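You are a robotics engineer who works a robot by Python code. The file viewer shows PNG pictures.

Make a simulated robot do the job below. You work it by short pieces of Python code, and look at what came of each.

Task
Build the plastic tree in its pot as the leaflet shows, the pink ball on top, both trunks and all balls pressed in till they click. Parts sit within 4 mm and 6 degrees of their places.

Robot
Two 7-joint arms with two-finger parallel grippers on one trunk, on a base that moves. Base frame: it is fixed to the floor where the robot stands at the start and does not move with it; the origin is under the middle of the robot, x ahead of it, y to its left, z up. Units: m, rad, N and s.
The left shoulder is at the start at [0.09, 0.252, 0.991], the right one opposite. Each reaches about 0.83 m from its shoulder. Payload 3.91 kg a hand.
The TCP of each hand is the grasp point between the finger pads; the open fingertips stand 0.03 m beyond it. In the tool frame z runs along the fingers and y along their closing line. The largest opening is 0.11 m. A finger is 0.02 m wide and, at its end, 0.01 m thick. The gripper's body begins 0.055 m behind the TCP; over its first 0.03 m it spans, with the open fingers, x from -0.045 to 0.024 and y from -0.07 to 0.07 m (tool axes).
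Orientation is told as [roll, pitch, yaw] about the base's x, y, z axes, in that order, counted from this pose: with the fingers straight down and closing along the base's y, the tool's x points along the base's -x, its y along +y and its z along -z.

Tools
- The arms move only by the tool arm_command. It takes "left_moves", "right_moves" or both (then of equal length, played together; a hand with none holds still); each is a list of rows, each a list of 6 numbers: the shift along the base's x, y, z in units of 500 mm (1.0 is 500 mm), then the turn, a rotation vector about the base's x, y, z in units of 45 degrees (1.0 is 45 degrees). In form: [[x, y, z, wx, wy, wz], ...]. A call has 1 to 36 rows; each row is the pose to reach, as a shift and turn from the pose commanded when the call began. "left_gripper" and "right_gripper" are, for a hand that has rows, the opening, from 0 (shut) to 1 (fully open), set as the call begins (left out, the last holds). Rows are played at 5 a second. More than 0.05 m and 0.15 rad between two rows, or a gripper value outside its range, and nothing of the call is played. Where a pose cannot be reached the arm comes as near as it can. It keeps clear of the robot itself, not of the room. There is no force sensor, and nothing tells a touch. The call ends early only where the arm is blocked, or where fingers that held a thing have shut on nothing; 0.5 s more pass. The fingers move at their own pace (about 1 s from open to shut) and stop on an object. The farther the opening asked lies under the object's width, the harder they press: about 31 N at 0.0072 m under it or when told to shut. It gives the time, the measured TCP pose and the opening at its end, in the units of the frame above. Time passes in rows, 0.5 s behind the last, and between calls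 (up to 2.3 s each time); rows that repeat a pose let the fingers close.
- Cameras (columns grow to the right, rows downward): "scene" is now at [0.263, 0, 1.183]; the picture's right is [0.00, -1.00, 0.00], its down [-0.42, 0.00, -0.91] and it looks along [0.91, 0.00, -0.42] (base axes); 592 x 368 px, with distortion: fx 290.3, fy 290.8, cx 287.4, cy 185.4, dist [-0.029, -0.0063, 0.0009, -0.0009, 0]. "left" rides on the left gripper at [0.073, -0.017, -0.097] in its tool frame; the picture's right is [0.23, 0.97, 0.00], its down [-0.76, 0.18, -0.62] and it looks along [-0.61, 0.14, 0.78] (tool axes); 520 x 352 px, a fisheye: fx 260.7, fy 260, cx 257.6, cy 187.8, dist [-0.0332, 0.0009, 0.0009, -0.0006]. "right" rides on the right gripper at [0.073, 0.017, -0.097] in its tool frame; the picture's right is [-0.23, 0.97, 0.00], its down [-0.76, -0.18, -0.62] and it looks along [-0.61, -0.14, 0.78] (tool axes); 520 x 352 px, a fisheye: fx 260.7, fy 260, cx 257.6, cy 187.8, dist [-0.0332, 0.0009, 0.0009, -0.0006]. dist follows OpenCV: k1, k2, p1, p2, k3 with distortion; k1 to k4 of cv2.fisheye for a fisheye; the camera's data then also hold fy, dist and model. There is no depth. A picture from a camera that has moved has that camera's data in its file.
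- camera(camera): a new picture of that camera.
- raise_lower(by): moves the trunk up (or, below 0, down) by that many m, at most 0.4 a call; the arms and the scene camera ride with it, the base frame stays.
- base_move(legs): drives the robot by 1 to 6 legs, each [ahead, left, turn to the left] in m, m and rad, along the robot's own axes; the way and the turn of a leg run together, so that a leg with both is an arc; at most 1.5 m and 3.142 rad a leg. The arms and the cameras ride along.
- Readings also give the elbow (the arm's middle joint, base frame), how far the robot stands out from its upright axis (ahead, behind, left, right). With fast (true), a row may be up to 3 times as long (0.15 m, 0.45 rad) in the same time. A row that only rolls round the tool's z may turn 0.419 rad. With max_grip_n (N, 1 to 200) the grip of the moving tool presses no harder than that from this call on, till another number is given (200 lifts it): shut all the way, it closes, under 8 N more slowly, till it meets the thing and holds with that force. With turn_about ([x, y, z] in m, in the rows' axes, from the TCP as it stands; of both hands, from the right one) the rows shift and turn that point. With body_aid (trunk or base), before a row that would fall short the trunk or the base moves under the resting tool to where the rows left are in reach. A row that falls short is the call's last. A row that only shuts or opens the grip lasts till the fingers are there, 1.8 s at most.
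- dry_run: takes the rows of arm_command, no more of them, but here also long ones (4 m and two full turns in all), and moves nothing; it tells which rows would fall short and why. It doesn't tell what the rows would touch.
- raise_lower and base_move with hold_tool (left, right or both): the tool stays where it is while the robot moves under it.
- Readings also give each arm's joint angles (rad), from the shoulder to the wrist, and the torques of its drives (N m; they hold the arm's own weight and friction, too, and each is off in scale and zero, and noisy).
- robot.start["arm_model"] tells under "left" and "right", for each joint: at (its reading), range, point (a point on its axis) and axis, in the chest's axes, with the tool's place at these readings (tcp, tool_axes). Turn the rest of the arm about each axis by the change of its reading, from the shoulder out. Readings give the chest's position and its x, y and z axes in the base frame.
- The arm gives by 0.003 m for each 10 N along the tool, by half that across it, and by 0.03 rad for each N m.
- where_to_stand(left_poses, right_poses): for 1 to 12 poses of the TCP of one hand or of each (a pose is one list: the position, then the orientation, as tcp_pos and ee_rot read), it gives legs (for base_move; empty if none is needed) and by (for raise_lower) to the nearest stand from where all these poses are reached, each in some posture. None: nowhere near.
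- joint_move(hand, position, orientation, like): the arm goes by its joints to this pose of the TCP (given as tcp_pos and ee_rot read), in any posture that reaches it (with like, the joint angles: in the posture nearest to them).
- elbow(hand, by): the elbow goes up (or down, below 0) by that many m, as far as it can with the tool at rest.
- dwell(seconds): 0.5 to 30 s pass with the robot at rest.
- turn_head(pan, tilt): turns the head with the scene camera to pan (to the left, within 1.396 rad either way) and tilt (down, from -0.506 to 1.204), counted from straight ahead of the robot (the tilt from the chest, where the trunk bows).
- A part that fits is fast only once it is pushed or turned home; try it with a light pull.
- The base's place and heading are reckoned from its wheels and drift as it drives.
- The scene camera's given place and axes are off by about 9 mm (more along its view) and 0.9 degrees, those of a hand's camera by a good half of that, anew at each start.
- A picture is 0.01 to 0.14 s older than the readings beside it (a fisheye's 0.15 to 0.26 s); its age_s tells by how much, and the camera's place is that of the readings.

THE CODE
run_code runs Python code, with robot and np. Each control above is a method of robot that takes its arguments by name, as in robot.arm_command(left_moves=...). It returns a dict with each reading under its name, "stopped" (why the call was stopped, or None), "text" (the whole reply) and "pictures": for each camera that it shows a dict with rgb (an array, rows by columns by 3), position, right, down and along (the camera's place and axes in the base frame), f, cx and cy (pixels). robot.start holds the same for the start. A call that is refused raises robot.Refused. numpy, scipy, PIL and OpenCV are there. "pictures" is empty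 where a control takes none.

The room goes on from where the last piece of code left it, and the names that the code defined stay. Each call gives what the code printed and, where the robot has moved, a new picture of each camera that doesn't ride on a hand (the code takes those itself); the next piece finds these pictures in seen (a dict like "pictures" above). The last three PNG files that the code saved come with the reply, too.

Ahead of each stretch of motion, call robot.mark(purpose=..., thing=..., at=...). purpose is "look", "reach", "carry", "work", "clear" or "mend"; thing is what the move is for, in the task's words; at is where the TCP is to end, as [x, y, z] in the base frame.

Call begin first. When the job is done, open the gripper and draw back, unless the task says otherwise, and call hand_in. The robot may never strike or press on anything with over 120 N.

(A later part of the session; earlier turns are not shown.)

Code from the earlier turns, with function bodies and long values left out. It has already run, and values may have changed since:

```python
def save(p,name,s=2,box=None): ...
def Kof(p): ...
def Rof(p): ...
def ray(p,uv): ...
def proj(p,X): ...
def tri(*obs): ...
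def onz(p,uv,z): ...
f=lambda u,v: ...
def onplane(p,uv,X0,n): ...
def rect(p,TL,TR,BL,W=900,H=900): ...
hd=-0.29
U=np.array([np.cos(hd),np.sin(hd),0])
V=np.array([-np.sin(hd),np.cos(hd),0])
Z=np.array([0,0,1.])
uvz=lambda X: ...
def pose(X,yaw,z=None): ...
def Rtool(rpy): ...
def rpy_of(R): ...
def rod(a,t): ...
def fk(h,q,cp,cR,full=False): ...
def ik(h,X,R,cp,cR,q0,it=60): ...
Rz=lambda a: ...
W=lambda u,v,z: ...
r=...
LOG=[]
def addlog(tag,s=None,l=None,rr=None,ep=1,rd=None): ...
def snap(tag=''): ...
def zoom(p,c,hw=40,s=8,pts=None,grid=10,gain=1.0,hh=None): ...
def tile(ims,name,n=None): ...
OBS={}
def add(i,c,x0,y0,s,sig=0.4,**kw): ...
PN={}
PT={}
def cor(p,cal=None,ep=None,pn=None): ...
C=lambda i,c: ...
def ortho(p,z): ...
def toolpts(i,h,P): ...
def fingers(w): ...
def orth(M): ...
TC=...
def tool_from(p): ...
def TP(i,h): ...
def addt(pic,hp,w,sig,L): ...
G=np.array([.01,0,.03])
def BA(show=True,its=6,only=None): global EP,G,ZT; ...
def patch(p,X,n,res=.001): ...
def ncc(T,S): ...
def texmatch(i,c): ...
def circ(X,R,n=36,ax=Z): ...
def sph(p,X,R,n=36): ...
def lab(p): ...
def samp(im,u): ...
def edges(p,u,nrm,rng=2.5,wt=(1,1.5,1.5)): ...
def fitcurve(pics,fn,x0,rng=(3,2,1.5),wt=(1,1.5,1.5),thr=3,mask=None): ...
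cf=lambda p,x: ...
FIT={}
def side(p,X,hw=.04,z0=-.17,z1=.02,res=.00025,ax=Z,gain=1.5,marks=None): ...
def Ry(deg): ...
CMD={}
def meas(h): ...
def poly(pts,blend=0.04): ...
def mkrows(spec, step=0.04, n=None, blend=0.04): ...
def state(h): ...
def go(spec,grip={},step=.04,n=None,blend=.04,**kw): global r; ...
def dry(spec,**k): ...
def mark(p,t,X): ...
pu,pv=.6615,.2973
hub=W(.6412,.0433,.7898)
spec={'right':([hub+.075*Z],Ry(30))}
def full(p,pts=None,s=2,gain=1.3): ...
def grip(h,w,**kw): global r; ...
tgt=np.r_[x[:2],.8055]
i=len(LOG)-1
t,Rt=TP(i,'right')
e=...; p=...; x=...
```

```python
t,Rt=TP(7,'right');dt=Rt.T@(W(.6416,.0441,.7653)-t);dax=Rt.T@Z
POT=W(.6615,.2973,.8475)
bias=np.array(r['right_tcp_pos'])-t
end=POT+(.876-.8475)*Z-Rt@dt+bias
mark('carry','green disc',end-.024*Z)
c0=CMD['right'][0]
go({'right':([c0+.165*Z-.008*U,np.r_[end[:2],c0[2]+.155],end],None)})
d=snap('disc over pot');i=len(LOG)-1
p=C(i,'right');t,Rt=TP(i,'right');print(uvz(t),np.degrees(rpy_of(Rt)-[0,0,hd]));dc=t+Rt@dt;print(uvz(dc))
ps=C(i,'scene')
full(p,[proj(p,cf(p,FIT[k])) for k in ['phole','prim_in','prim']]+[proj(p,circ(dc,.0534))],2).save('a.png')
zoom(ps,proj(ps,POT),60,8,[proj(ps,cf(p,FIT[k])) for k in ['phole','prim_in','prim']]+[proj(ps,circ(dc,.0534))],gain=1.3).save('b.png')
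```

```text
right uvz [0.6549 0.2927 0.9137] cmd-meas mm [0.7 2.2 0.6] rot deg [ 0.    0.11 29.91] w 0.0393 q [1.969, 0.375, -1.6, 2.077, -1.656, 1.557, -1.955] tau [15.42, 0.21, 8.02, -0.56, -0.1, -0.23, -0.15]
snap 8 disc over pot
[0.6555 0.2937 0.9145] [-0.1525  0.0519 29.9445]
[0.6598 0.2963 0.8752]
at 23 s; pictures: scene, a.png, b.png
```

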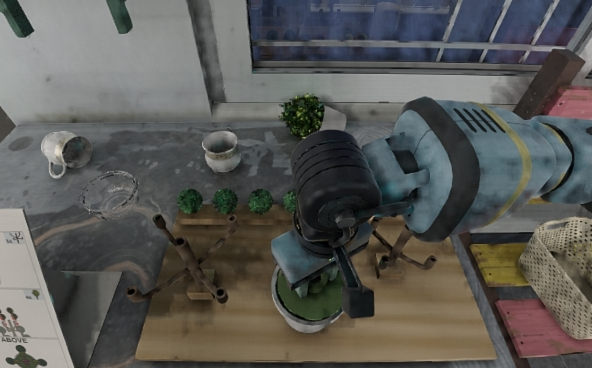

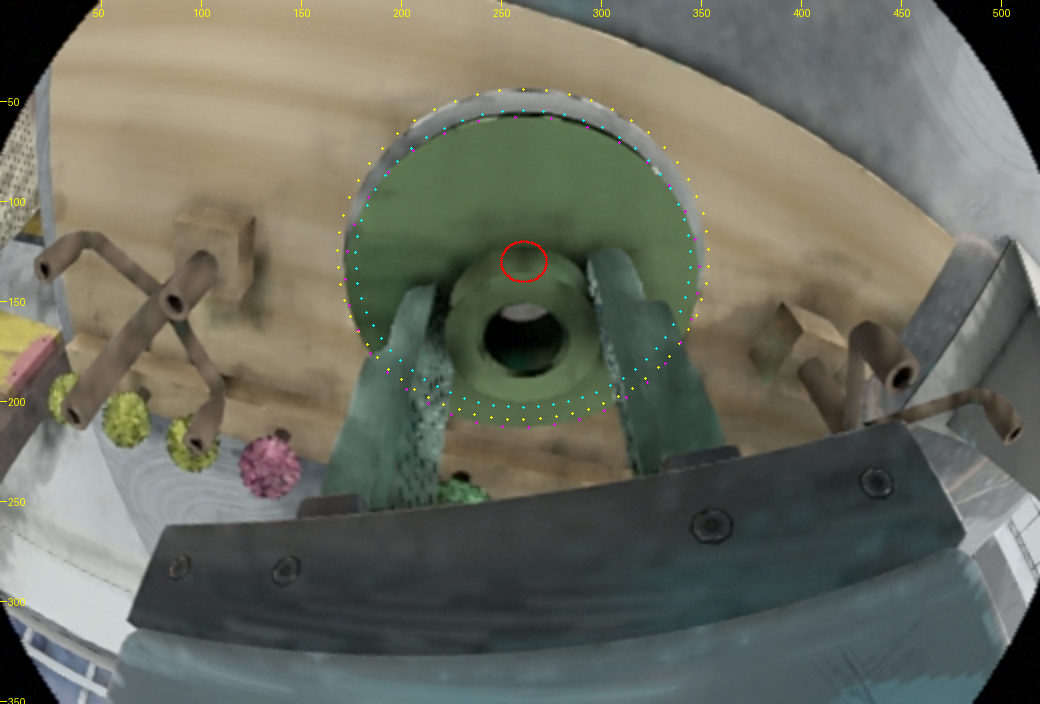

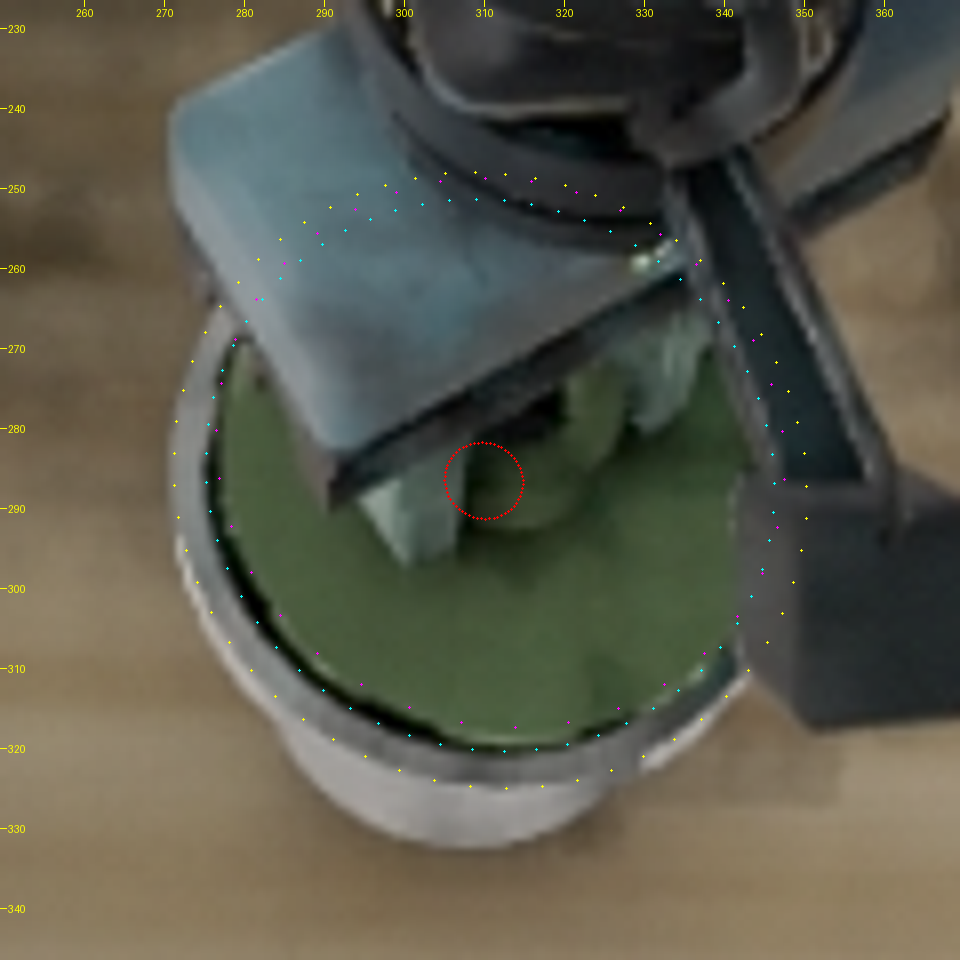

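```python
def blobs(i,c,names,hw=14,s=10,name='a.png',R=.0075):
    p=C(i,c);tile([zoom(p,proj(p,PT[n]),hw,s,[proj(p,circ(PT[n],R,16)),proj(p,PT[n])],grid=5,gain=1.6) for n in names],name,4)
blobs(8,'right',['Ua','Ub','UT','Ud','Lb','La'])
def near(p,X,R):
    dd=p['position']-X;dd[2]=0;dd/=np.linalg.norm(dd);c=circ(X,R,120)-X;return (c@dd/R)
p=C(8,'right');ps=C(8,'scene')
for q,lim in [(p,0.0),(ps,.2)]:
    m=lambda p,u:(near(p,POT,.05)>lim)*((u[:,0]<340) if p['cam']=='scene' else 1)
    a,e=fitcurve([q],lambda p,x:circ(np.r_[x[:2],.861],.061,120),POT[:2],rng=(2,1.5),mask=m)
    b,e2=fitcurve([q],lambda p,x:circ(np.r_[x[:2],dc[2]],.0533,120),dc[:2],wt=(.1,2,2),mask=m)
    print(q['cam'],uvz(np.r_[a,0]),e,uvz(np.r_[b,0]),e2)
for k,c in [(5,'scene'),(7,'right')]:
    m=lambda p,u:(near(p,hub,.05)>0)
    b,e2=fitcurve([C(k,c)],lambda p,x:circ(np.r_[x[:2],.7653],.0533,120),hub[:2],wt=(.1,2,2),mask=m);print(uvz(np.r_[b,0]))
```

```text
right [0.6617 0.2958 0.    ] 0.18 [0.6596 0.296  0.    ] 0.27
scene [0.6616 0.2982 0.    ] 0.15 [0.6567 0.2961 0.    ] 0.35
[0.641  0.0428 0.    ]
[0.6414 0.0439 0.    ]
at 23 s; pictures: a.png
```

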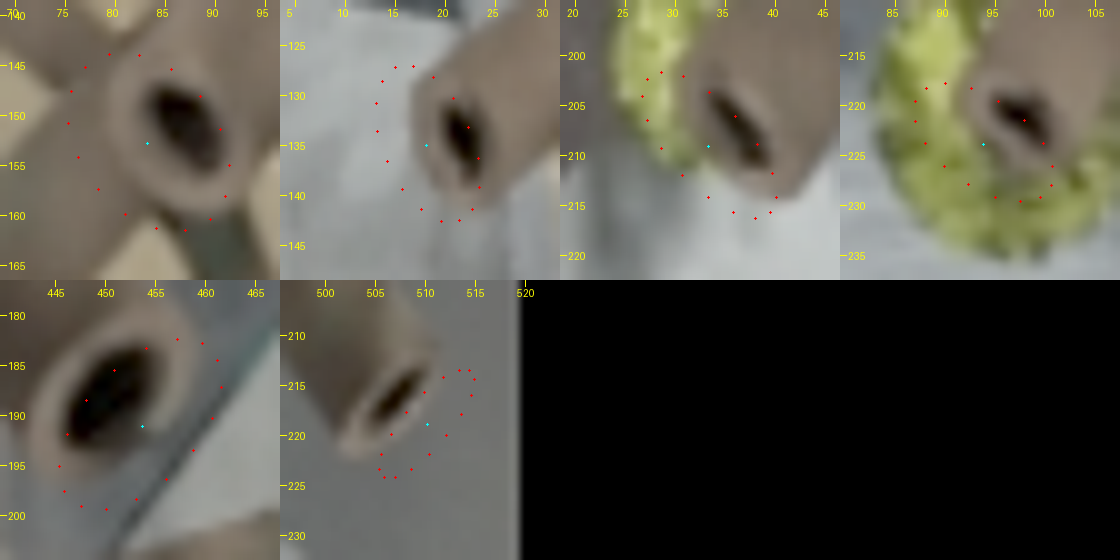

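```python
def addu(i,c,sig=.35,**kw):
    for n,u in kw.items(): OBS[(n,i,c)]=(np.array(u,float),sig)
addu(8,'right',Ua=(86.9,151),Ub=(21.6,134.3),UT=(36.3,207.2),Ud=(97.6,221.4),Lb=(450.5,188.5),La=(506.8,216.2))
addu(6,'right',.7,FR=(205.8,4.6),pot=(481,244));addu(7,'right',.7,FR=(186.5,8.5))
OBS[('disc',7,'right')]=(proj(C(7,'right'),W(.6413,.0438,.7898)),.6)
BR_={**{'b%d'%k:.0252 for k in range(4)},**{'b%d'%k:.0185 for k in (4,6,7,8)},'b5':.0202}
def ballfit(p,X,R,mask=None,rng=(3,2,1.5)):
    d=X-p['position'];d/=np.linalg.norm(d);e1=np.cross(d,V);e1/=np.linalg.norm(e1);e2=np.cross(d,e1)
    x,e=fitcurve([p],lambda p,x:sph(p,X+x[0]*e1+x[1]*e2,x[2],90),[0,0,R],rng=rng,wt=(.15,2,2),mask=mask)
    return X+x[0]*e1+x[1]*e2,x[2],e
for k,ns in {(5,'scene'):range(9),(4,'scene'):range(9),(5,'left'):range(8),(5,'right'):[0,3,4,5,6,7,8],(2,'left'):[0,1,2,3,7,8],(8,'right'):[5,7],(0,'scene'):[0,2,3,4,7,8],(1,'scene'):[0,2,3,4],(2,'scene'):[0,1,2,3,4]}.items():
    o=[]
    for j in ns:
        n='b%d'%j;p=C(*k);X,R,e=ballfit(p,PT[n],BR_[n],rng=(4,2,1.5) if k[0]==8 else (2,1.5));o.append((j,round(R*1000,1),e));OBS[(n,)+k]=(proj(p,X),.3)
    print(k,np.array(o)[:,1:].T)
p=C(8,'right');OBS[('pot',8,'right')]=(proj(p,W(.6617,.2958,.8475)),.8)
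PNS=np.r_[[.0006]*3,[.0015]*3]
BA()
```

```text
(5, 'scene') [[25.6  25.7  25.5  25.5  18.6  20.   18.9  19.   18.9 ]
 [ 0.12  0.13  0.21  0.2   0.29  0.11  0.11  0.1   0.11]]
(4, 'scene') [[25.6  25.   25.7  25.7  18.9  20.   18.9  18.7  18.7 ]
 [ 0.19  0.25  0.21  0.22  0.21  0.2   0.17  0.23  0.18]]
(5, 'left') [[25.4  25.5  25.7  25.6  18.9  19.7  18.8  19.5 ]
 [ 0.2   0.2   0.11  0.2   0.21  0.12  0.2   0.22]]
(5, 'right') [[25.   25.3  19.4  19.7  18.4  19.   18.7 ]
 [ 0.28  0.22  0.2   0.19  0.15  0.13  0.2 ]]
(2, 'left') [[24.5  25.8  25.3  25.5  19.1  18.3 ]
 [ 0.17  0.19  0.19  0.21  0.11  0.1 ]]
(8, 'right') [[19.6  18.6 ]
 [ 0.2   0.29]]
(0, 'scene') [[25.   25.3  25.1  19.3  18.5  18.3 ]
 [ 0.2   0.2   0.23  0.11  0.21  0.16]]
(1, 'scene') [[25.2  25.8  25.4  19.  ]
 [ 0.17  0.19  0.22  0.21]]
(2, 'scene') [[25.4  24.   25.5  25.6  19.  ]
 [ 0.28  0.24  0.11  0.25  0.26]]
scene [-4.3  3.3 -3.2 -7.8  2.7 -2. ] [0.6 1.2 0.8 1.  1.3 0.9]
left [ 3.8 -2.2  0.4 -2.1 -3.1  1.7] [0.3 0.9 1.1 1.4 1.3 1.2]
right [-1.3  1.4  3.6 -0.3  4.8 -9. ] [0.3 0.9 1.1 1.5 1.3 1.1]
ep [-0.0067 -0.0024  0.0105] G [0.0096 0.0012 0.0292] ZT [0.7506] 0.0014813316552668425
(0, 'left') 45 med 0.06 [] [-0.4  0.2  0.6 -0.7 -1.   0.3]
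(0, 'right') 1 med 0.29 [] [-0.1 -0.   0.2 -0.  -0.9 -0.2]
(0, 'scene') 33 med 0.16 [] [ 0.2 -0.3 -0.3  0.4 -0.2  0.3]
(1, 'scene') 39 med 0.07 [] [ 0.1  0.  -0.1  0.2 -0.5  0.5]
(2, 'left') 74 med 0.10 [] [ 0.5 -0.2 -0.   1.3 -0.1 -0.3]
(2, 'right') 12 med 0.13 [] [ 0.2 -0.5 -0.3  1.9  1.4 -1. ]
(2, 'scene') 58 med 0.10 [] [ 0.1 -0.   0.1  0.3 -0.2  0.8]
(3, 'scene') 38 med 0.08 [] [-0.1  0.2  0.1 -0.7 -0.3  0.6]
(4, 'scene') 69 med 0.10 [] [-0.3 -0.2  0.5 -0.5  0.  -0.8]
(5, 'left') 66 med 0.09 [] [ 0.1  0.3  0.1 -1.3  0.9  0.2]
(5, 'right') 54 med 0.18 [] [-0.2 -0.5  0.6 -0.8  0.8  0. ]
(5, 'scene') 97 med 0.09 [] [-0.1  0.2 -0.4  0.2  1.3 -1.4]
(6, 'right') 3 med 0.42 [] [-0.1  0.1 -0.1  0.2 -0.5  0.1]
(7, 'right') 2 med 0.63 [] [ 0.1 -0.3  0.5  0.   0.2 -0. ]
(8, 'right') 9 med 0.14 [('pot', 2.6)] [-0.3  0.7 -1.6 -0.7 -1.1  0.2]
tool [0.9, 1.1, 1.3, 1.2, 0.7, 0.7, 1.6, 0.6]
FL [0.5727 0.5791 0.7687] [1.6 1.8 3.9]
FR [ 0.5742 -0.0167  0.7608] [0.6 0.9 2.4]
LT [0.6943 0.4892 0.9294] [1.5 0.8 2.4]
La [0.6322 0.5525 0.8977] [0.8 0.8 1.7]
Lb [0.6326 0.4263 0.8992] [0.7 0.6 1.6]
Lc [0.7553 0.4254 0.9014] [1.1 0.6 1.8]
Ld [0.756  0.5504 0.9001] [1.3 0.8 2. ]
UT [0.7347 0.1384 0.9096] [0.7 0.8 1.5]
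Ua [0.6969 0.1761 0.8738] [0.7 0.7 1.6]
Ub [0.697  0.0994 0.8737] [0.6 0.8 1.6]
Uc [0.773  0.1002 0.8746] [1.1 1.1 2. ]
Ud [0.7731 0.1767 0.8742] [1.  0.8 1.7]
b0 [0.8557 0.5384 0.8197] [0.9 0.6 1.6]
b1 [0.8561 0.4643 0.8194] [1.  0.6 1.7]
b2 [0.8557 0.3904 0.8201] [0.9 0.5 1.6]
b3 [0.8562 0.3163 0.8198] [0.8 0.5 1.5]
b4 [0.8564 0.2485 0.8128] [0.9 0.6 1.6]
b5 [0.8566 0.1902 0.8137] [0.9 0.7 1.7]
b6 [0.857  0.1316 0.8116] [1.  1.  1.9]
b7 [0.8565 0.0739 0.8127] [0.8 0.9 1.6]
b8 [0.8555 0.0159 0.813 ] [1.  1.1 1.8]
disc [0.6408 0.0437 0.7905] [0.6 0.5 1.6]
pot [0.6615 0.2971 0.8481] [0.7 0.5 1.6]
at 23 s; pictures: none, as the robot has not moved
```

```python
def nudge(h,du,dv,dz,n=3,R=None,**k): return go({h:([CMD[h][0]+W(du,dv,dz)/1000],R)},n=n,**k)
nudge('right',2.5,.6,-9)
def look_disc():
    global p,ps,t,Rt,dc
    d=snap('disc');i=len(LOG)-1
    p=C(i,'right');t,Rt=TP(i,'right');print(uvz(t),np.degrees(rpy_of(Rt)-[0,0,hd]));dc=t+Rt@dt;print(uvz(dc))
    ps=C(i,'scene')
    tile([zoom(p,(260,130),110,3,[proj(p,cf(p,FIT[k])) for k in ['prim']]+[proj(p,circ(dc,.0534))],gain=1.3),zoom(ps,proj(ps,POT),55,6,[proj(ps,cf(p,FIT[k])) for k in ['prim']],gain=1.3)],'a.png')
look_disc()
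```

```text
right uvz [0.6576 0.294  0.9041] cmd-meas mm [0.4 1.5 1.2] rot deg [ 0.    0.11 29.91] w 0.0393 q [1.953, 0.37, -1.614, 2.061, -1.677, 1.545, -1.965] tau [15.02, -0.55, 8.02, -0.71, -0.12, -0.2, -0.18]
snap 9 disc
[0.658  0.2938 0.904 ] [-0.1034  0.0651 29.8604]
[0.6623 0.2964 0.8648]
at 24 s; pictures: scene, a.png
```

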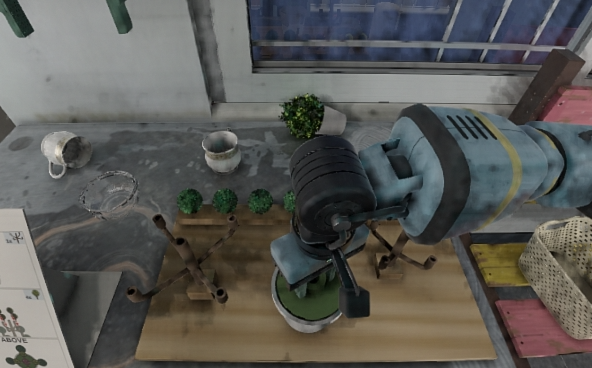

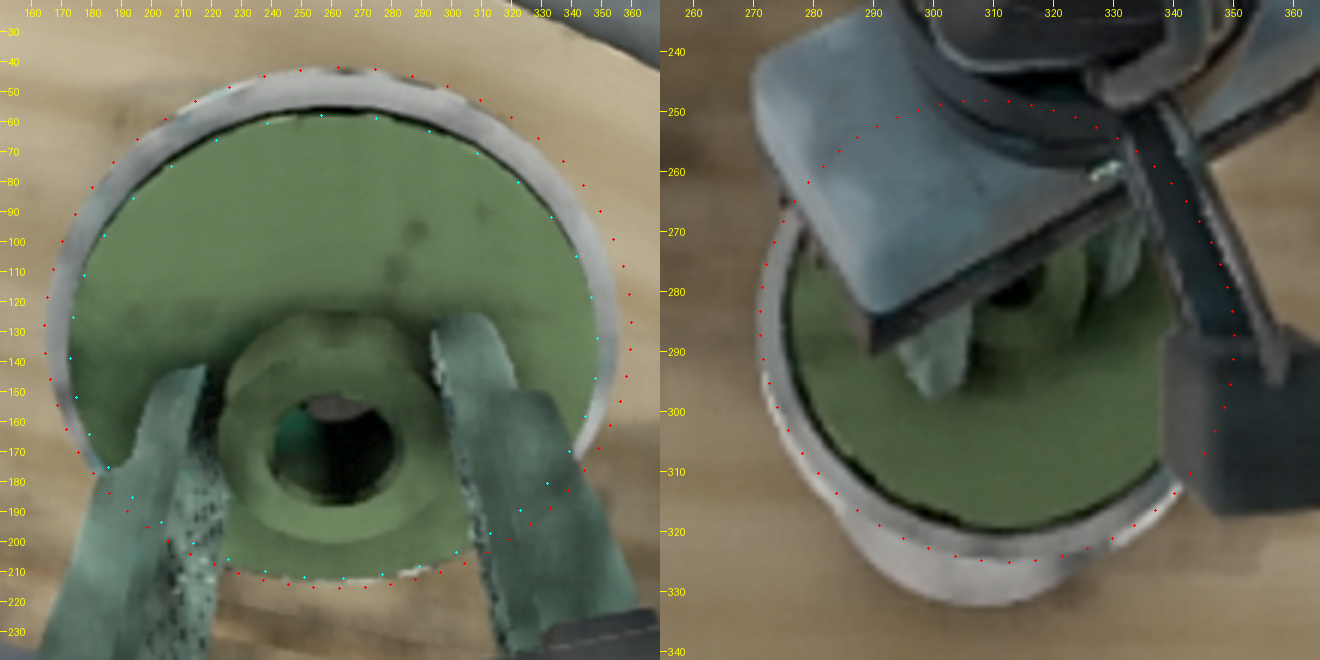

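```python
nudge('right',0,.2,-14,n=4)
look_disc()
```

```text
right uvz [0.6581 0.2944 0.8912] cmd-meas mm [-0.1  1.3  0.1] rot deg [ 0.    0.11 29.91] w 0.0393 q [1.932, 0.368, -1.634, 2.054, -1.707, 1.531, -1.969] tau [14.81, 0.24, 7.79, -0.1, -0.13, -0.23, -0.17]
snap 10 disc
[0.6584 0.2944 0.892 ] [-0.0124  0.1825 29.8206]
[0.6625 0.297  0.8527]
at 25 s; pictures: scene, a.png
```

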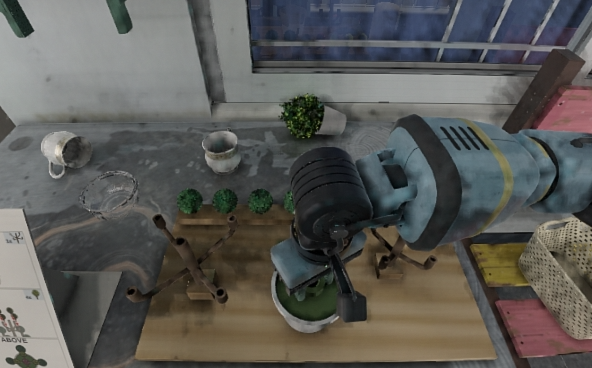

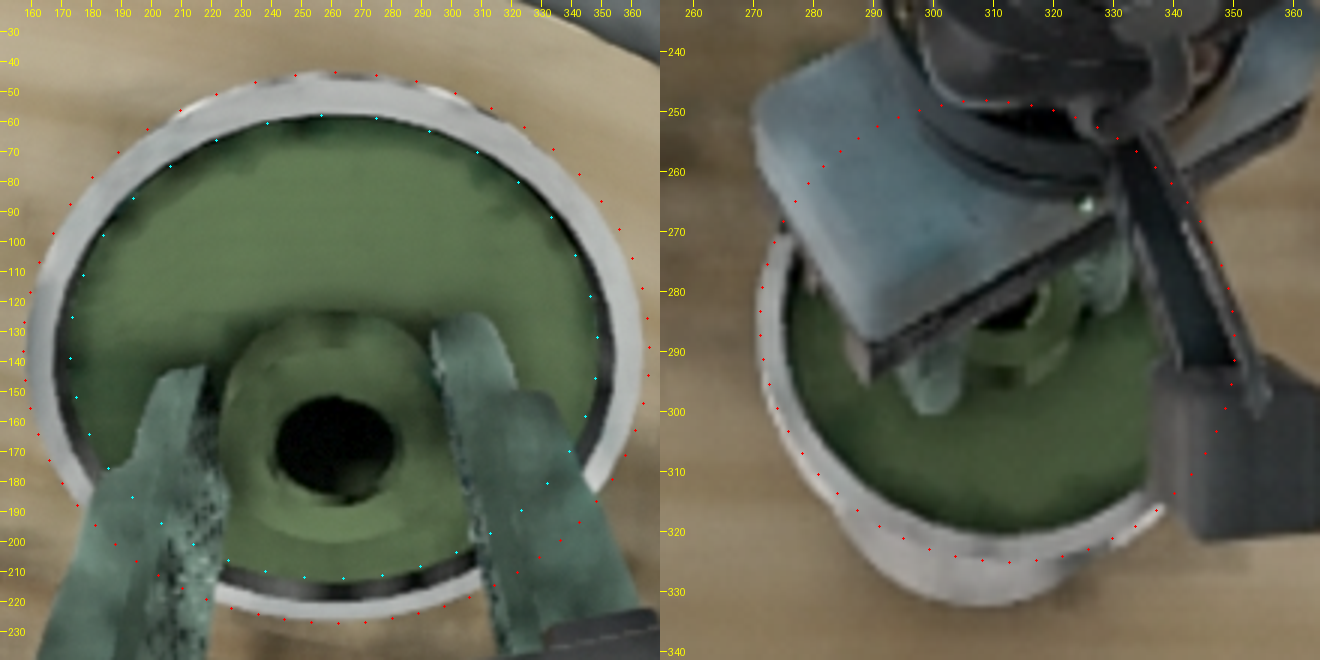

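```python
nudge('right',-.4,0,-2.5,n=1)
def vcam(h,X,R):
    q=dict(LOG[5][h]);t,Rc=TC[h];M=Rc@R.T;q.update(position=X+R@t,right=M[0],down=M[1],along=M[2],id=None);return cor(q)
tree=[W(pu,pv,.877),W(pu,pv,.98)]+[W(pu+a,pv+b,.955) for a,b in [(.087,0),(-.087,0),(0,.087),(0,-.087)]]
for X,y,ro in [((.67,.02,.95),15,40),((.67,.02,.95),25,35),((.68,.02,.95),10,50)]:
    R=rod(U,np.radians(ro))@Ry(y);q=vcam('right',W(*X),R);print(uvz(q['position']),proj(q,tree).round().tolist(),dry({'right':([CMD['right'][0]+.1*Z,W(.65,.1,1.0),W(*X)],R,(.25,1))}))
```

```text
right uvz [0.6548 0.2945 0.8889] cmd-meas mm [ 2.8  1.2 -0.1] rot deg [ 0.    0.   29.91] w 0.0393 q [1.927, 0.368, -1.637, 2.058, -1.714, 1.527, -1.965] tau [13.9, 0.1, 7.45, -0.25, -0.15, -0.36, -0.17]
[ 0.5985 -0.0441  1.0207] [[380.0, 78.0], [448.0, 107.0], [412.0, 157.0], [445.0, 36.0], [442.0, 94.0], [412.0, 107.0]] every row is in reach
[ 0.6002 -0.0478  1.0189] [[391.0, 105.0], [451.0, 146.0], [407.0, 187.0], [463.0, 77.0], [448.0, 132.0], [417.0, 139.0]] every row is in reach
[ 0.6085 -0.0514  1.0133] [[347.0, 55.0], [419.0, 72.0], [391.0, 126.0], [405.0, 4.0], [410.0, 62.0], [385.0, 76.0]] every row is in reach
at 25 s; pictures: scene
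```

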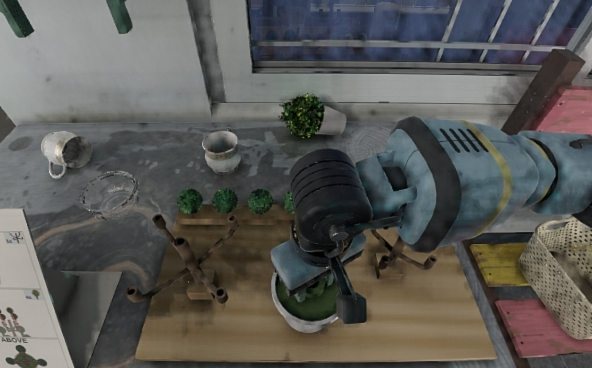

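```python
look_disc()
for k in [8,9,10,11]:
    rd=LOG[k]['r']
    o=fk('right',rd['right_joint angles'],np.array(rd['chest position']),np.array(rd['chest axes']).T);print('   fk',uvz(o[0]),uvz(np.array(rd['right_tcp_pos'])),uvz(TP(k,'right')[0]),rd['chest position'])
    p=C(k,'right');a,e=fitcurve([p],lambda p,x:circ(x,.060,120),POT+.0135*Z,mask=lambda p,u:(u[:,1]<165)|((k>9)&(abs(u[:,0]-260)<35)));print('       rim',uvz(a),e)
```

```text
snap 11 disc
[0.6567 0.2951 0.8901] [-0.1016 -0.0567 29.8747]
[0.6611 0.2977 0.8509]
   fk [0.6539 0.2928 0.9147] [0.6549 0.2927 0.9137] [0.6552 0.2932 0.9162] [0.4077, 0.2223, 1.145]
       rim [0.661  0.2968 0.8617] 0.2
   fk [0.6566 0.2944 0.9049] [0.6576 0.294  0.9041] [0.658  0.2938 0.904 ] [0.4077, 0.2222, 1.145]
       rim [0.6621 0.2961 0.8601] 0.12
   fk [0.6566 0.2945 0.8919] [0.6581 0.2944 0.8912] [0.6584 0.2944 0.892 ] [0.4077, 0.2223, 1.145]
       rim [0.6616 0.2967 0.8611] 0.18
   fk [0.6549 0.2949 0.8896] [0.6548 0.2945 0.8889] [0.6567 0.2951 0.8901] [0.4076, 0.2223, 1.145]
       rim [0.6601 0.2972 0.8622] 0.12
at 25 s; pictures: a.png
```

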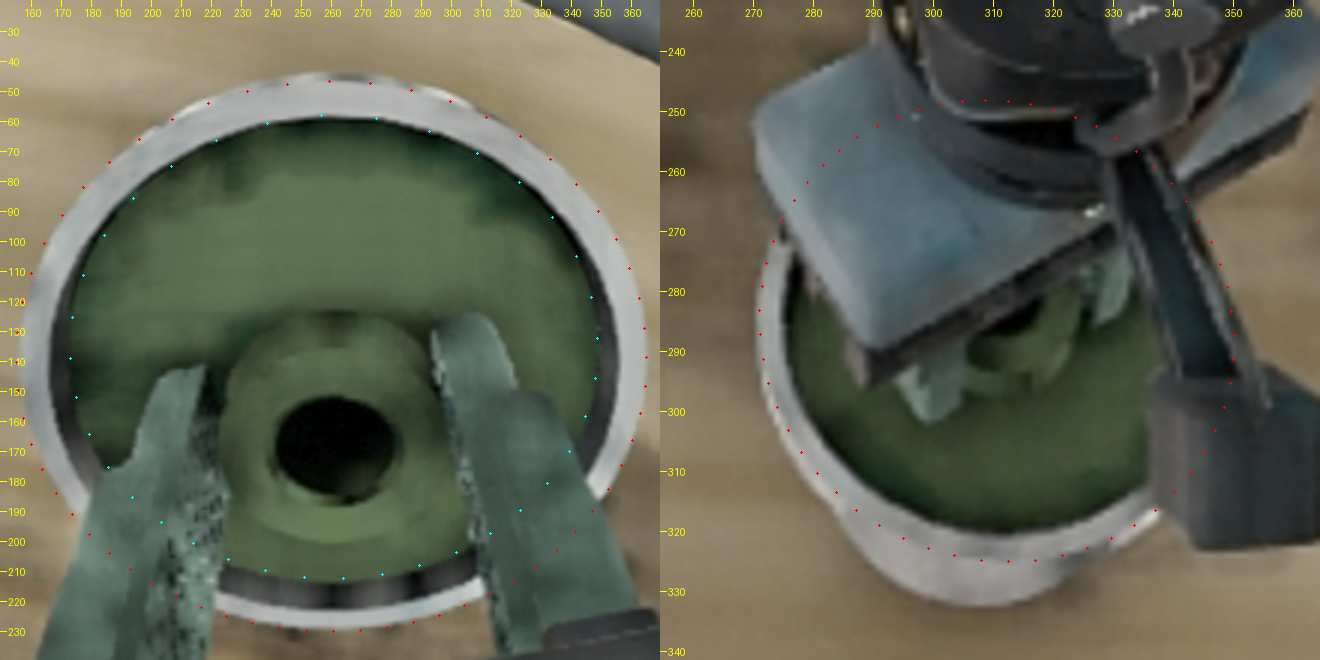

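```python
RPARK=(W(.67,.02,.955),rod(U,np.radians(40))@Ry(15))
mark('clear','green disc',RPARK[0])
grip('right',.055)
go({'right':([CMD['right'][0]+.1*Z,W(.65,.1,1.0),RPARK[0]],RPARK[1],(.25,1))})
mark('reach','lower trunk',PT['LT']-.022*Z)
go({'left':([PT['LT']+.10*Z,PT['LT']+.045*Z],Ry(0))},{'left':.042})
d=snap('above LT');i=len(LOG)-1
t,Rt=TP(i,'left');print(uvz(t),np.degrees(rpy_of(Rt)-[0,0,hd]))
allp=lambda p:proj(p,[PT[n] for n in PT if n[0]!='_'])
for c in ['left','right']:
    p=C(i,c);full(p,[allp(p)],3).save(c+'.png')
```

```text
right uvz [0.6555 0.2936 0.887 ] cmd-meas mm [2.1 2.1 1.8] rot deg [ 0.    0.11 29.91] w 0.0552 q [1.925, 0.368, -1.639, 2.056, -1.716, 1.527, -1.965] tau [14.94, -0.41, 7.79, -0.34, -0.03, -0.19, -0.18]
right uvz [0.6668 0.0188 0.9545] cmd-meas mm [3.2 1.2 0.5] rot deg [39.02 -9.8  11.52] w 0.0552 q [1.655, 1.503, -1.29, 2.103, -1.021, 1.134, -2.967] tau [8.07, 4.34, 7.8, -0.43, 0.44, -0.48, -0.11]
left uvz [0.6928 0.4887 0.975 ] cmd-meas mm [ 1.5  0.4 -0.6] rot deg [-0.06 -0.23 -0.17] w 0.0422 q [2.255, 0.731, -1.723, 2.135, 1.702, -1.48, 1.377] tau [16.6, -2.24, 8.57, -1.25, 0.2, -0.07, -0.03]
snap 12 above LT
[0.6919 0.4884 0.9752] [-0.0405 -0.0718 -0.2291]
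at 32 s; pictures: scene, left.png, right.png
```

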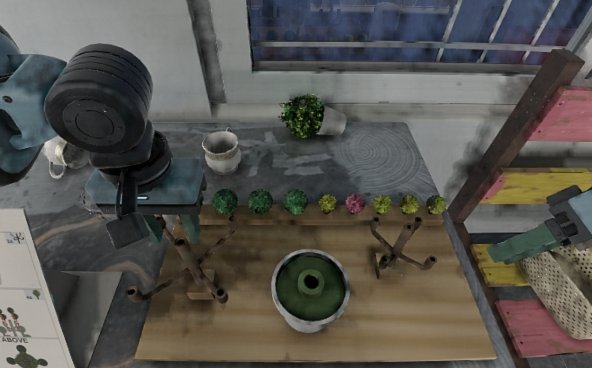

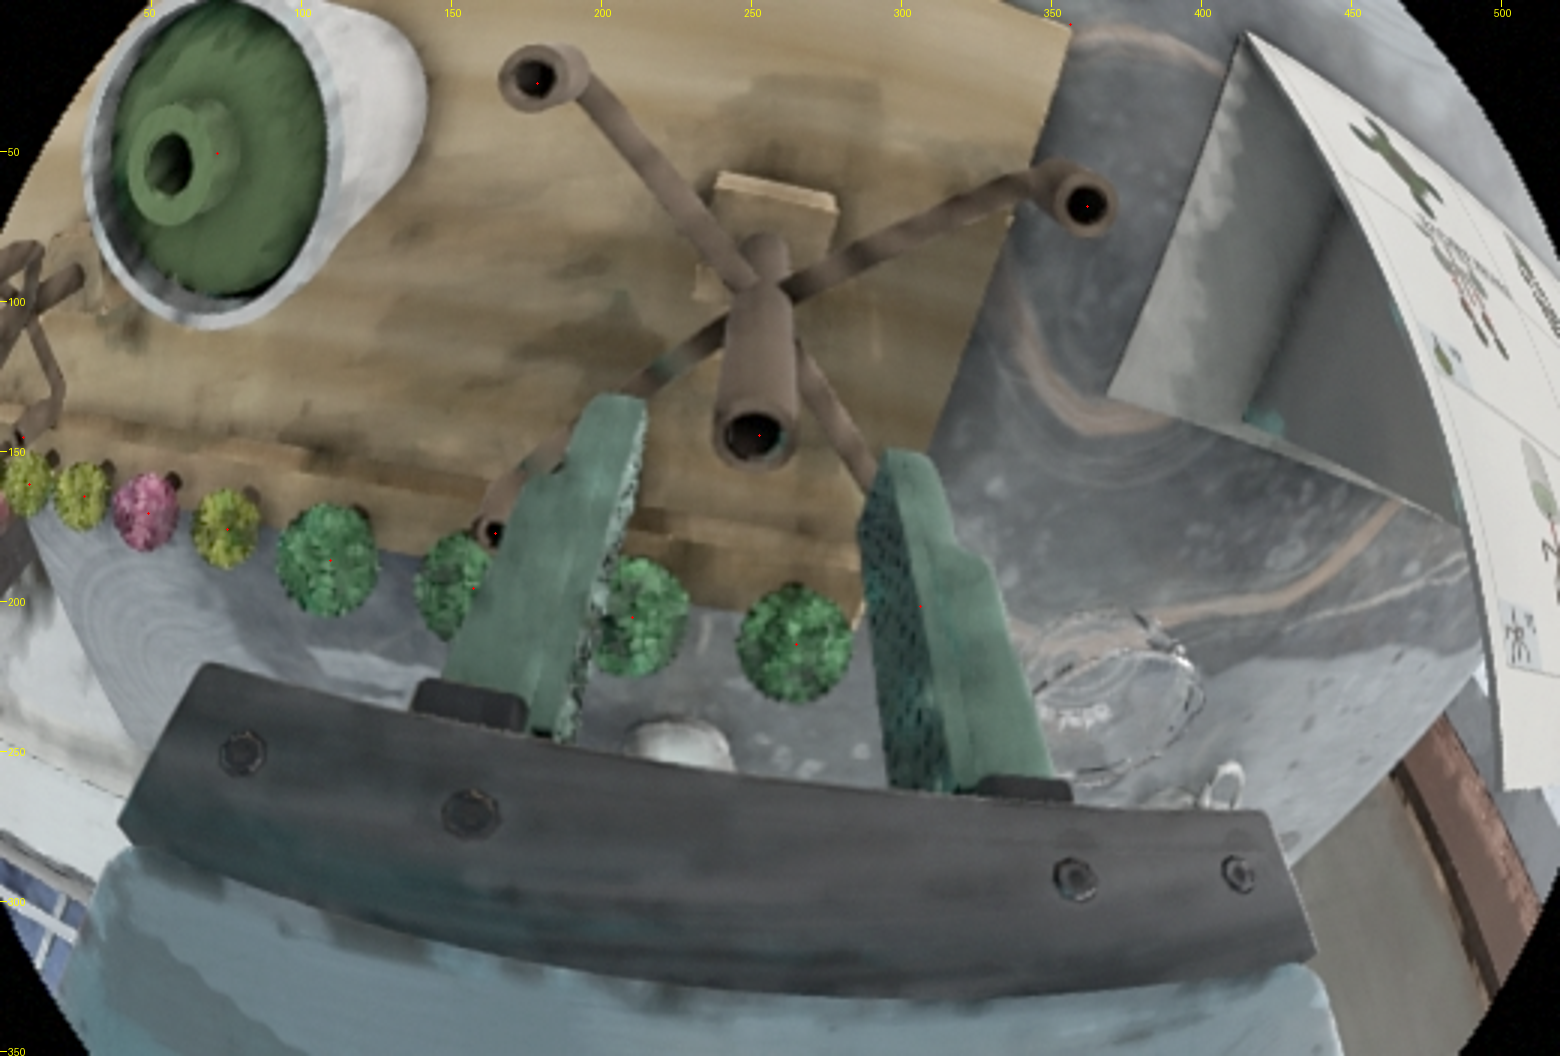

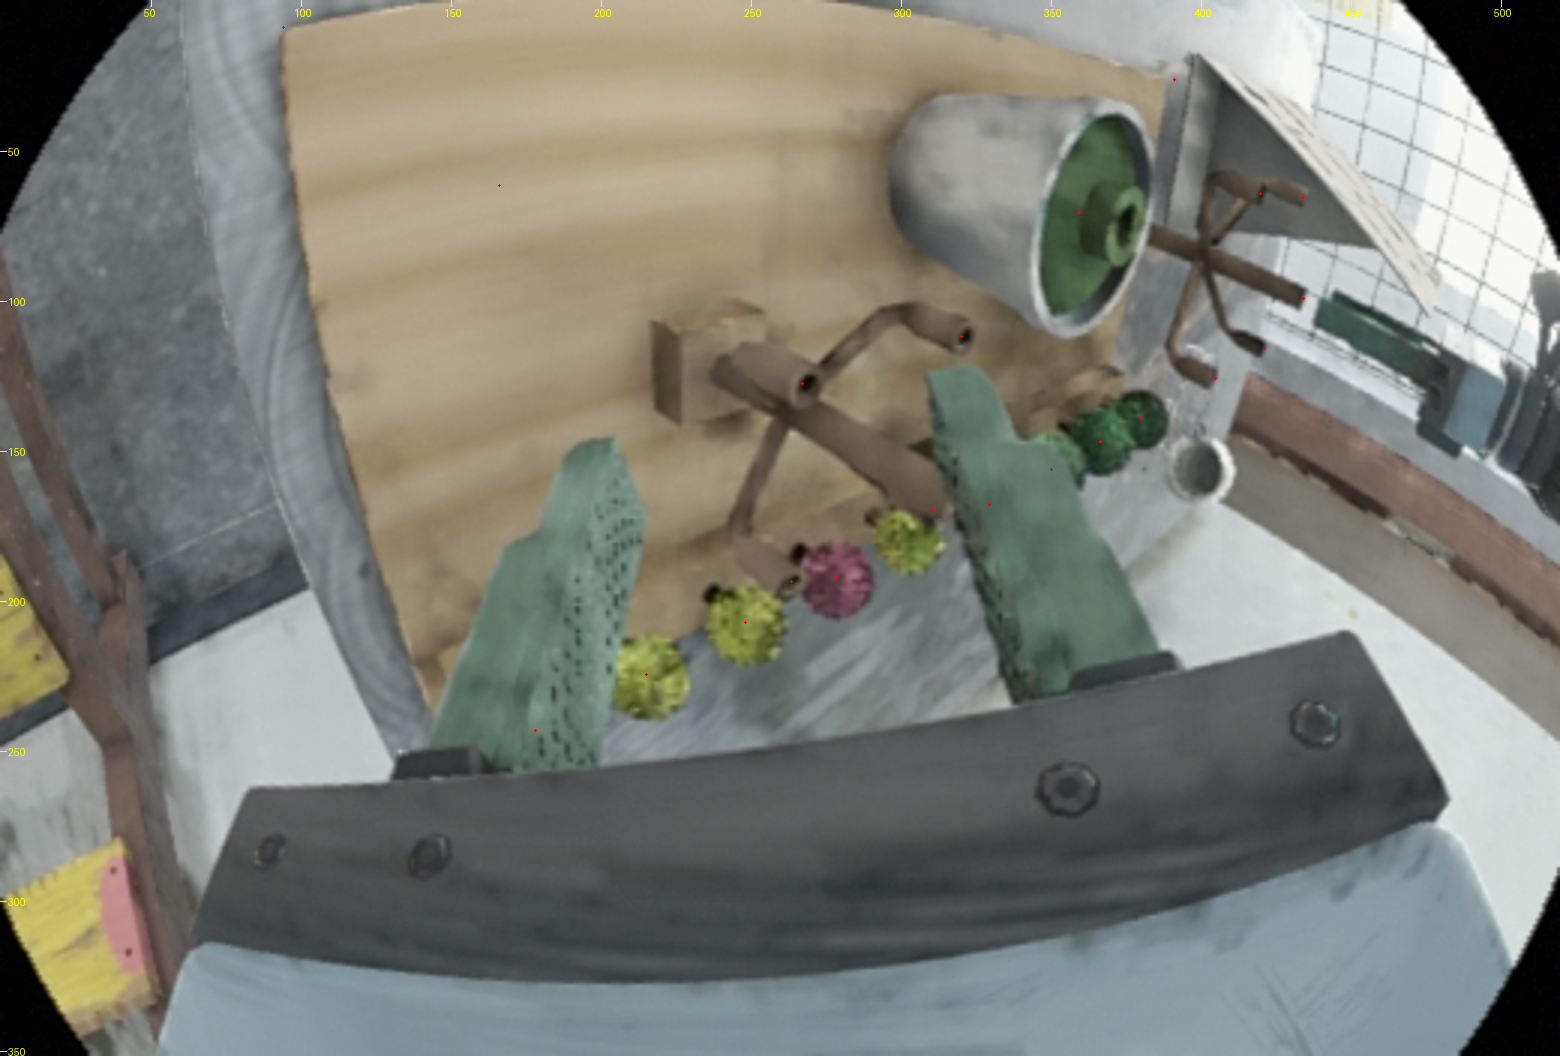

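```python
def holefit(p,X,R,free=True,rng=(3,2,1.5),wt=(1,1,1),mask=None):
    fn=(lambda p,x:circ(X+[x[0],x[1],0],x[2],48)) if free else (lambda p,x:circ(X+[x[0],x[1],0],R,48))
    x,e=fitcurve([p],fn,[0,0,R][:2+free],rng=rng,wt=wt,mask=mask);return X+[x[0],x[1],0],(x[2] if free else R),e
PT['hub']=POT+.029*Z
ims=[]
for c,n,R in [('left','LT',.006),('left','La',.005),('left','Lb',.005),('left','hub',.0105),('right','Ub',.004),('right','Ua',.004),('right','hub',.0105),('scene','hub',.0105)]:
    p=C(12,c);X,R,e=holefit(p,PT[n],R);print(c,n,uvz(X),round(R,4),e);OBS[(n,12,c)]=(proj(p,X),.35)
    ims.append(zoom(p,proj(p,X),18,10,[proj(p,circ(X,R,20)),proj(p,circ(X,{'LT':.0085,'hub':.02}.get(n,.0075 if n[0]=='L' else .0065),20))],gain=1.6))
tile(ims,'a.png',4)
def addballs(i,c,ns):
    for j in ns:
        n='b%d'%j;p=C(i,c);X,R,e=ballfit(p,PT[n],BR_[n]);print(n,round(R,4),e,end='; ');OBS[(n,i,c)]=(proj(p,X),.3)
    print()
addballs(12,'left',[0,3,4,5,6]);addballs(12,'right',[3,4,5,6,7][1:]);addballs(12,'scene',[2,3,4,5,6,7,8])
add(12,'left',0,0,3,.6,Lc=(494,533),FL=(1071,29));add(12,'right',0,0,3,.6,FR=(282,32),Uc=(791,583),Lb=(1259,194),La=(1302,197),LT=(1301,298),FL=(1165,79))
print([texmatch(12,c) for c in ['scene','left','right']])
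BA(False,only=['LT','La','Lb','Lc','Ld','hub','pot','UT','Ua','Ub','Uc','Ud','FL','FR','b0','b3','b4']);print({k:(v*1000).round(1) for k,v in PN.items() if k[0]==12})
t,Rt=TP(12,'left');print(uvz(t),np.degrees(rpy_of(Rt)-[0,0,hd]))
p=C(12,'left');tips=lambda t,Rt,w:t+np.array([[sx*G[0],sy*(w/2+G[1]),G[2]] for sx in(1,-1) for sy in(-1,1)])@Rt.T
zoom(p,(255,155),60,10,proj(p,tips(t,Rt,.0422)),hh=40,gain=1.5).save('b.png')
```

```text
left LT [0.6949 0.4877 0.9294] 0.0058 0.26
left La [0.6319 0.5522 0.8977] 0.0052 0.11
left Lb [0.6316 0.4259 0.8992] 0.0045 0.2
left hub [0.6585 0.2993 0.8765] 0.0101 0.1
right Ub [0.6973 0.1015 0.8737] 0.0029 0.13
right Ua [0.6976 0.1787 0.8738] 0.0033 0.18
right hub [0.6593 0.2916 0.8765] 0.0105 0.11
scene hub [0.658  0.2978 0.8765] 0.0108 0.27
b0 0.0256 0.2; b3 0.0259 0.29; b4 0.0191 0.19; b5 0.02 0.19; b6 0.0187 0.19; 
b4 0.0192 0.2; b5 0.0197 0.28; b6 0.0192 0.2; b7 0.0186 0.3; 
b2 0.0248 0.29; b3 0.0255 0.19; b4 0.0181 0.36; b5 0.02 0.1; b6 0.0192 0.11; b7 0.0192 0.11; b8 0.0189 0.11; 
[63, 17, 0]
scene [-4.4  3.3 -3.2 -7.8  3.3 -2.3] [0.5 0.9 0.7 0.9 1.1 0.9]
left [ 3.9 -2.2  0.6 -2.1 -3.5  1.6] [0.3 0.6 0.8 1.3 1.1 1.1]
right [-1.3  1.4  3.7  0.1  4.8 -8.2] [0.3 0.6 0.8 1.4 1.2 1.1]
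ep [-0.0067 -0.0023  0.0103] G [0.0096 0.0011 0.0293] ZT [0.7511] 0.0009932589661582703
FL [0.5744 0.5823 0.7618] [0.8 1.  2. ]
FR [ 0.5744 -0.0169  0.7602] [0.5 0.6 1.4]
LT [0.6944 0.4881 0.9305] [0.8 0.4 1.4]
La [0.6323 0.5523 0.8978] [0.6 0.6 1.2]
Lb [0.6325 0.4264 0.8991] [0.5 0.4 1. ]
Lc [0.7554 0.4254 0.9014] [0.8 0.5 1.2]
Ld [0.756  0.5502 0.9003] [1.3 0.8 1.8]
UT [0.7344 0.1384 0.91  ] [0.7 0.7 1.1]
Ua [0.696  0.1765 0.8751] [0.5 0.5 0.9]
Ub [0.696  0.1002 0.8749] [0.5 0.5 0.9]
Uc [0.7728 0.1002 0.8745] [0.8 0.6 1.1]
Ud [0.7729 0.1766 0.8745] [0.9 0.8 1.3]
b0 [0.8556 0.538  0.8201] [0.8 0.5 1.1]
b3 [0.8559 0.3161 0.8203] [0.7 0.5 1. ]
b4 [0.8564 0.2484 0.813 ] [0.6 0.5 1. ]
hub [0.6596 0.2974 0.8737] [0.5 0.6 1. ]
pot [0.6616 0.297  0.8482] [0.6 0.5 1.3]
{(12, 'left'): array([ 0.3,  0.1,  0.7, -0.2,  0.2, -0.3]), (12, 'right'): array([-0.1, -0.4,  0. ,  1.2,  0.3,  1.5]), (12, 'scene'): array([ 0.1, -0.1, -0.2, -0. ,  0.8, -1.1])}
[0.6924 0.4888 0.9747] [-0.0413 -0.0839 -0.2097]
at 32 s; pictures: a.png, b.png
```

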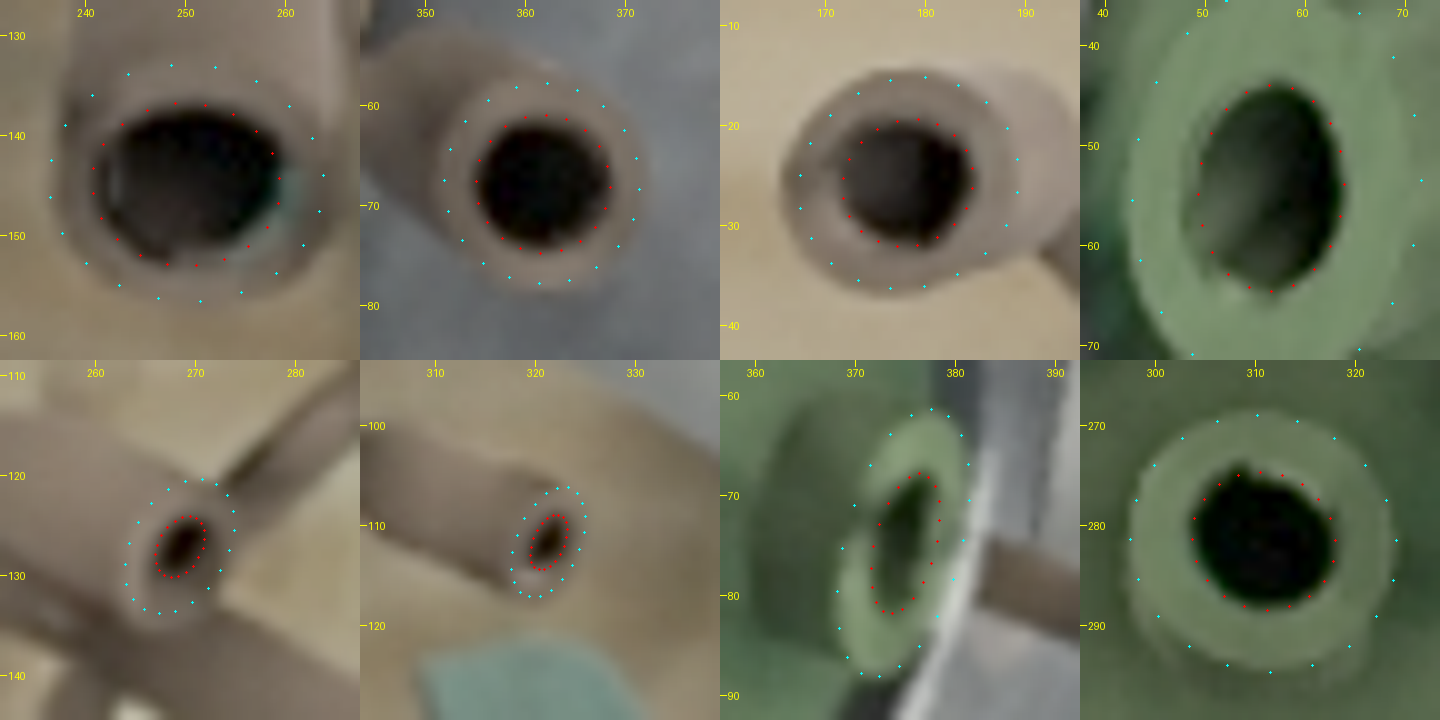

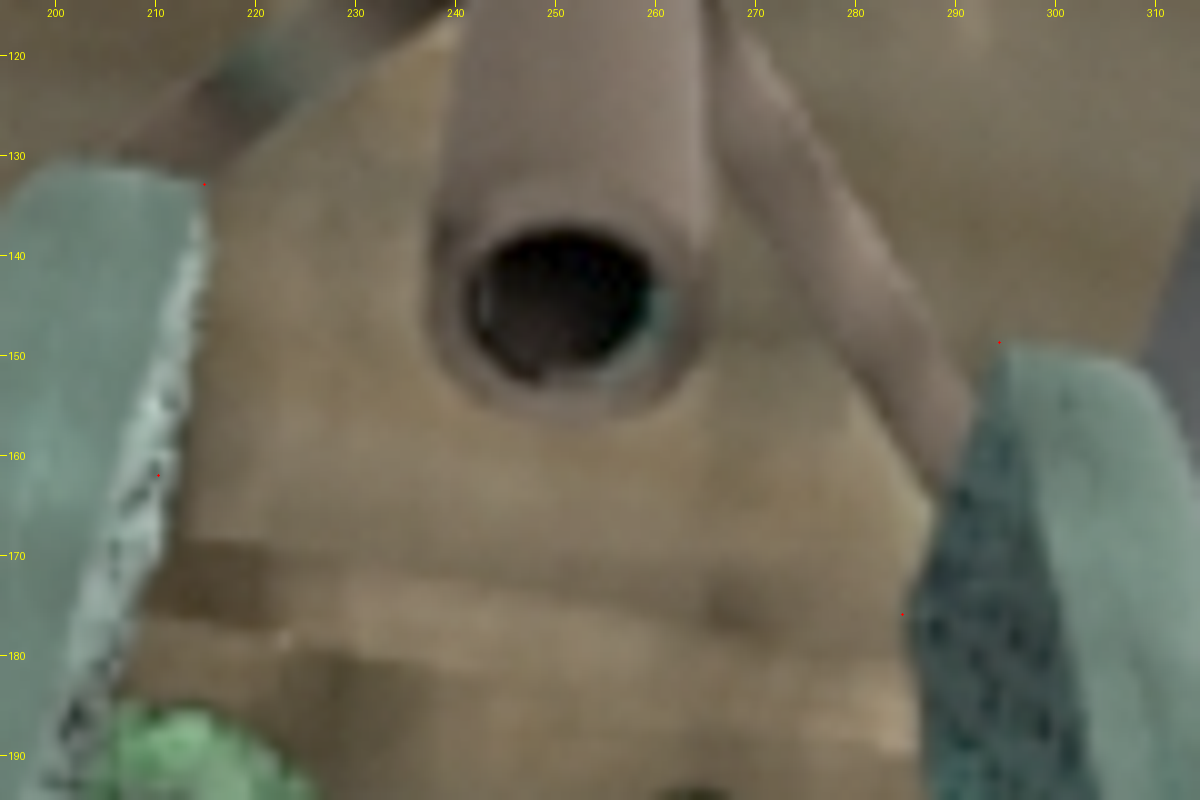

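```python
for k in [5,12]:
    a,e=fitcurve([C(k,'scene')],lambda p,x:circ(np.r_[x[:2],.861],x[2],120),np.r_[POT[:2],.0605]);print(k,uvz(a),e)
a,e=fitcurve([C(12,c) for c in ['scene','left','right']],cf,np.r_[POT+.0135*Z,.0605]);print(uvz(a[:3]),a[3],e)
addt((12,'left'),(12,'left'),.0422,.6,[(1,-1,215,132.6),(1,1,294.5,148.9),(-1,1,284.7,174.5)])
tgt=PT['LT']-.022*Z
go({'left':([CMD['left'][0]+tgt-t],None)},step=.022)
d=snap('at LT');i=len(LOG)-1;p=C(i,'left');t,Rt=TP(i,'left');print(uvz(t))
for n,R in [('La',.005),('Lb',.005)]:
    X,R,e=holefit(p,PT[n],R,rng=(5,3,2));print(n,1000*uvz(X-PT[n]),R,e)
full(p,[allp(p),proj(p,circ(PT['LT'],.009))],2).save('a.png')
```

```text
5 [0.6612 0.2971 0.0611] 0.11
12 [0.6614 0.297  0.0611] 0.13
[0.662  0.2969 0.8604] 0.06112300101595521 0.11
left uvz [0.6963 0.4871 0.908 ] cmd-meas mm [-0.1  1.3  0.1] rot deg [-0.06 -0.23 -0.17] w 0.0422 q [2.143, 0.712, -1.813, 2.117, 1.546, -1.381, 1.391] tau [14.76, -0.64, 8.59, -0.31, 0.01, -0.05, -0.1]
snap 13 at LT
[0.6955 0.4855 0.9097]
La [-0.4904 -1.3185  0.    ] 0.0043144697686684766 0.12
Lb [-0.6807 -2.0795  0.    ] 0.004580458084252077 0.2
at 33 s; pictures: scene, a.png
```

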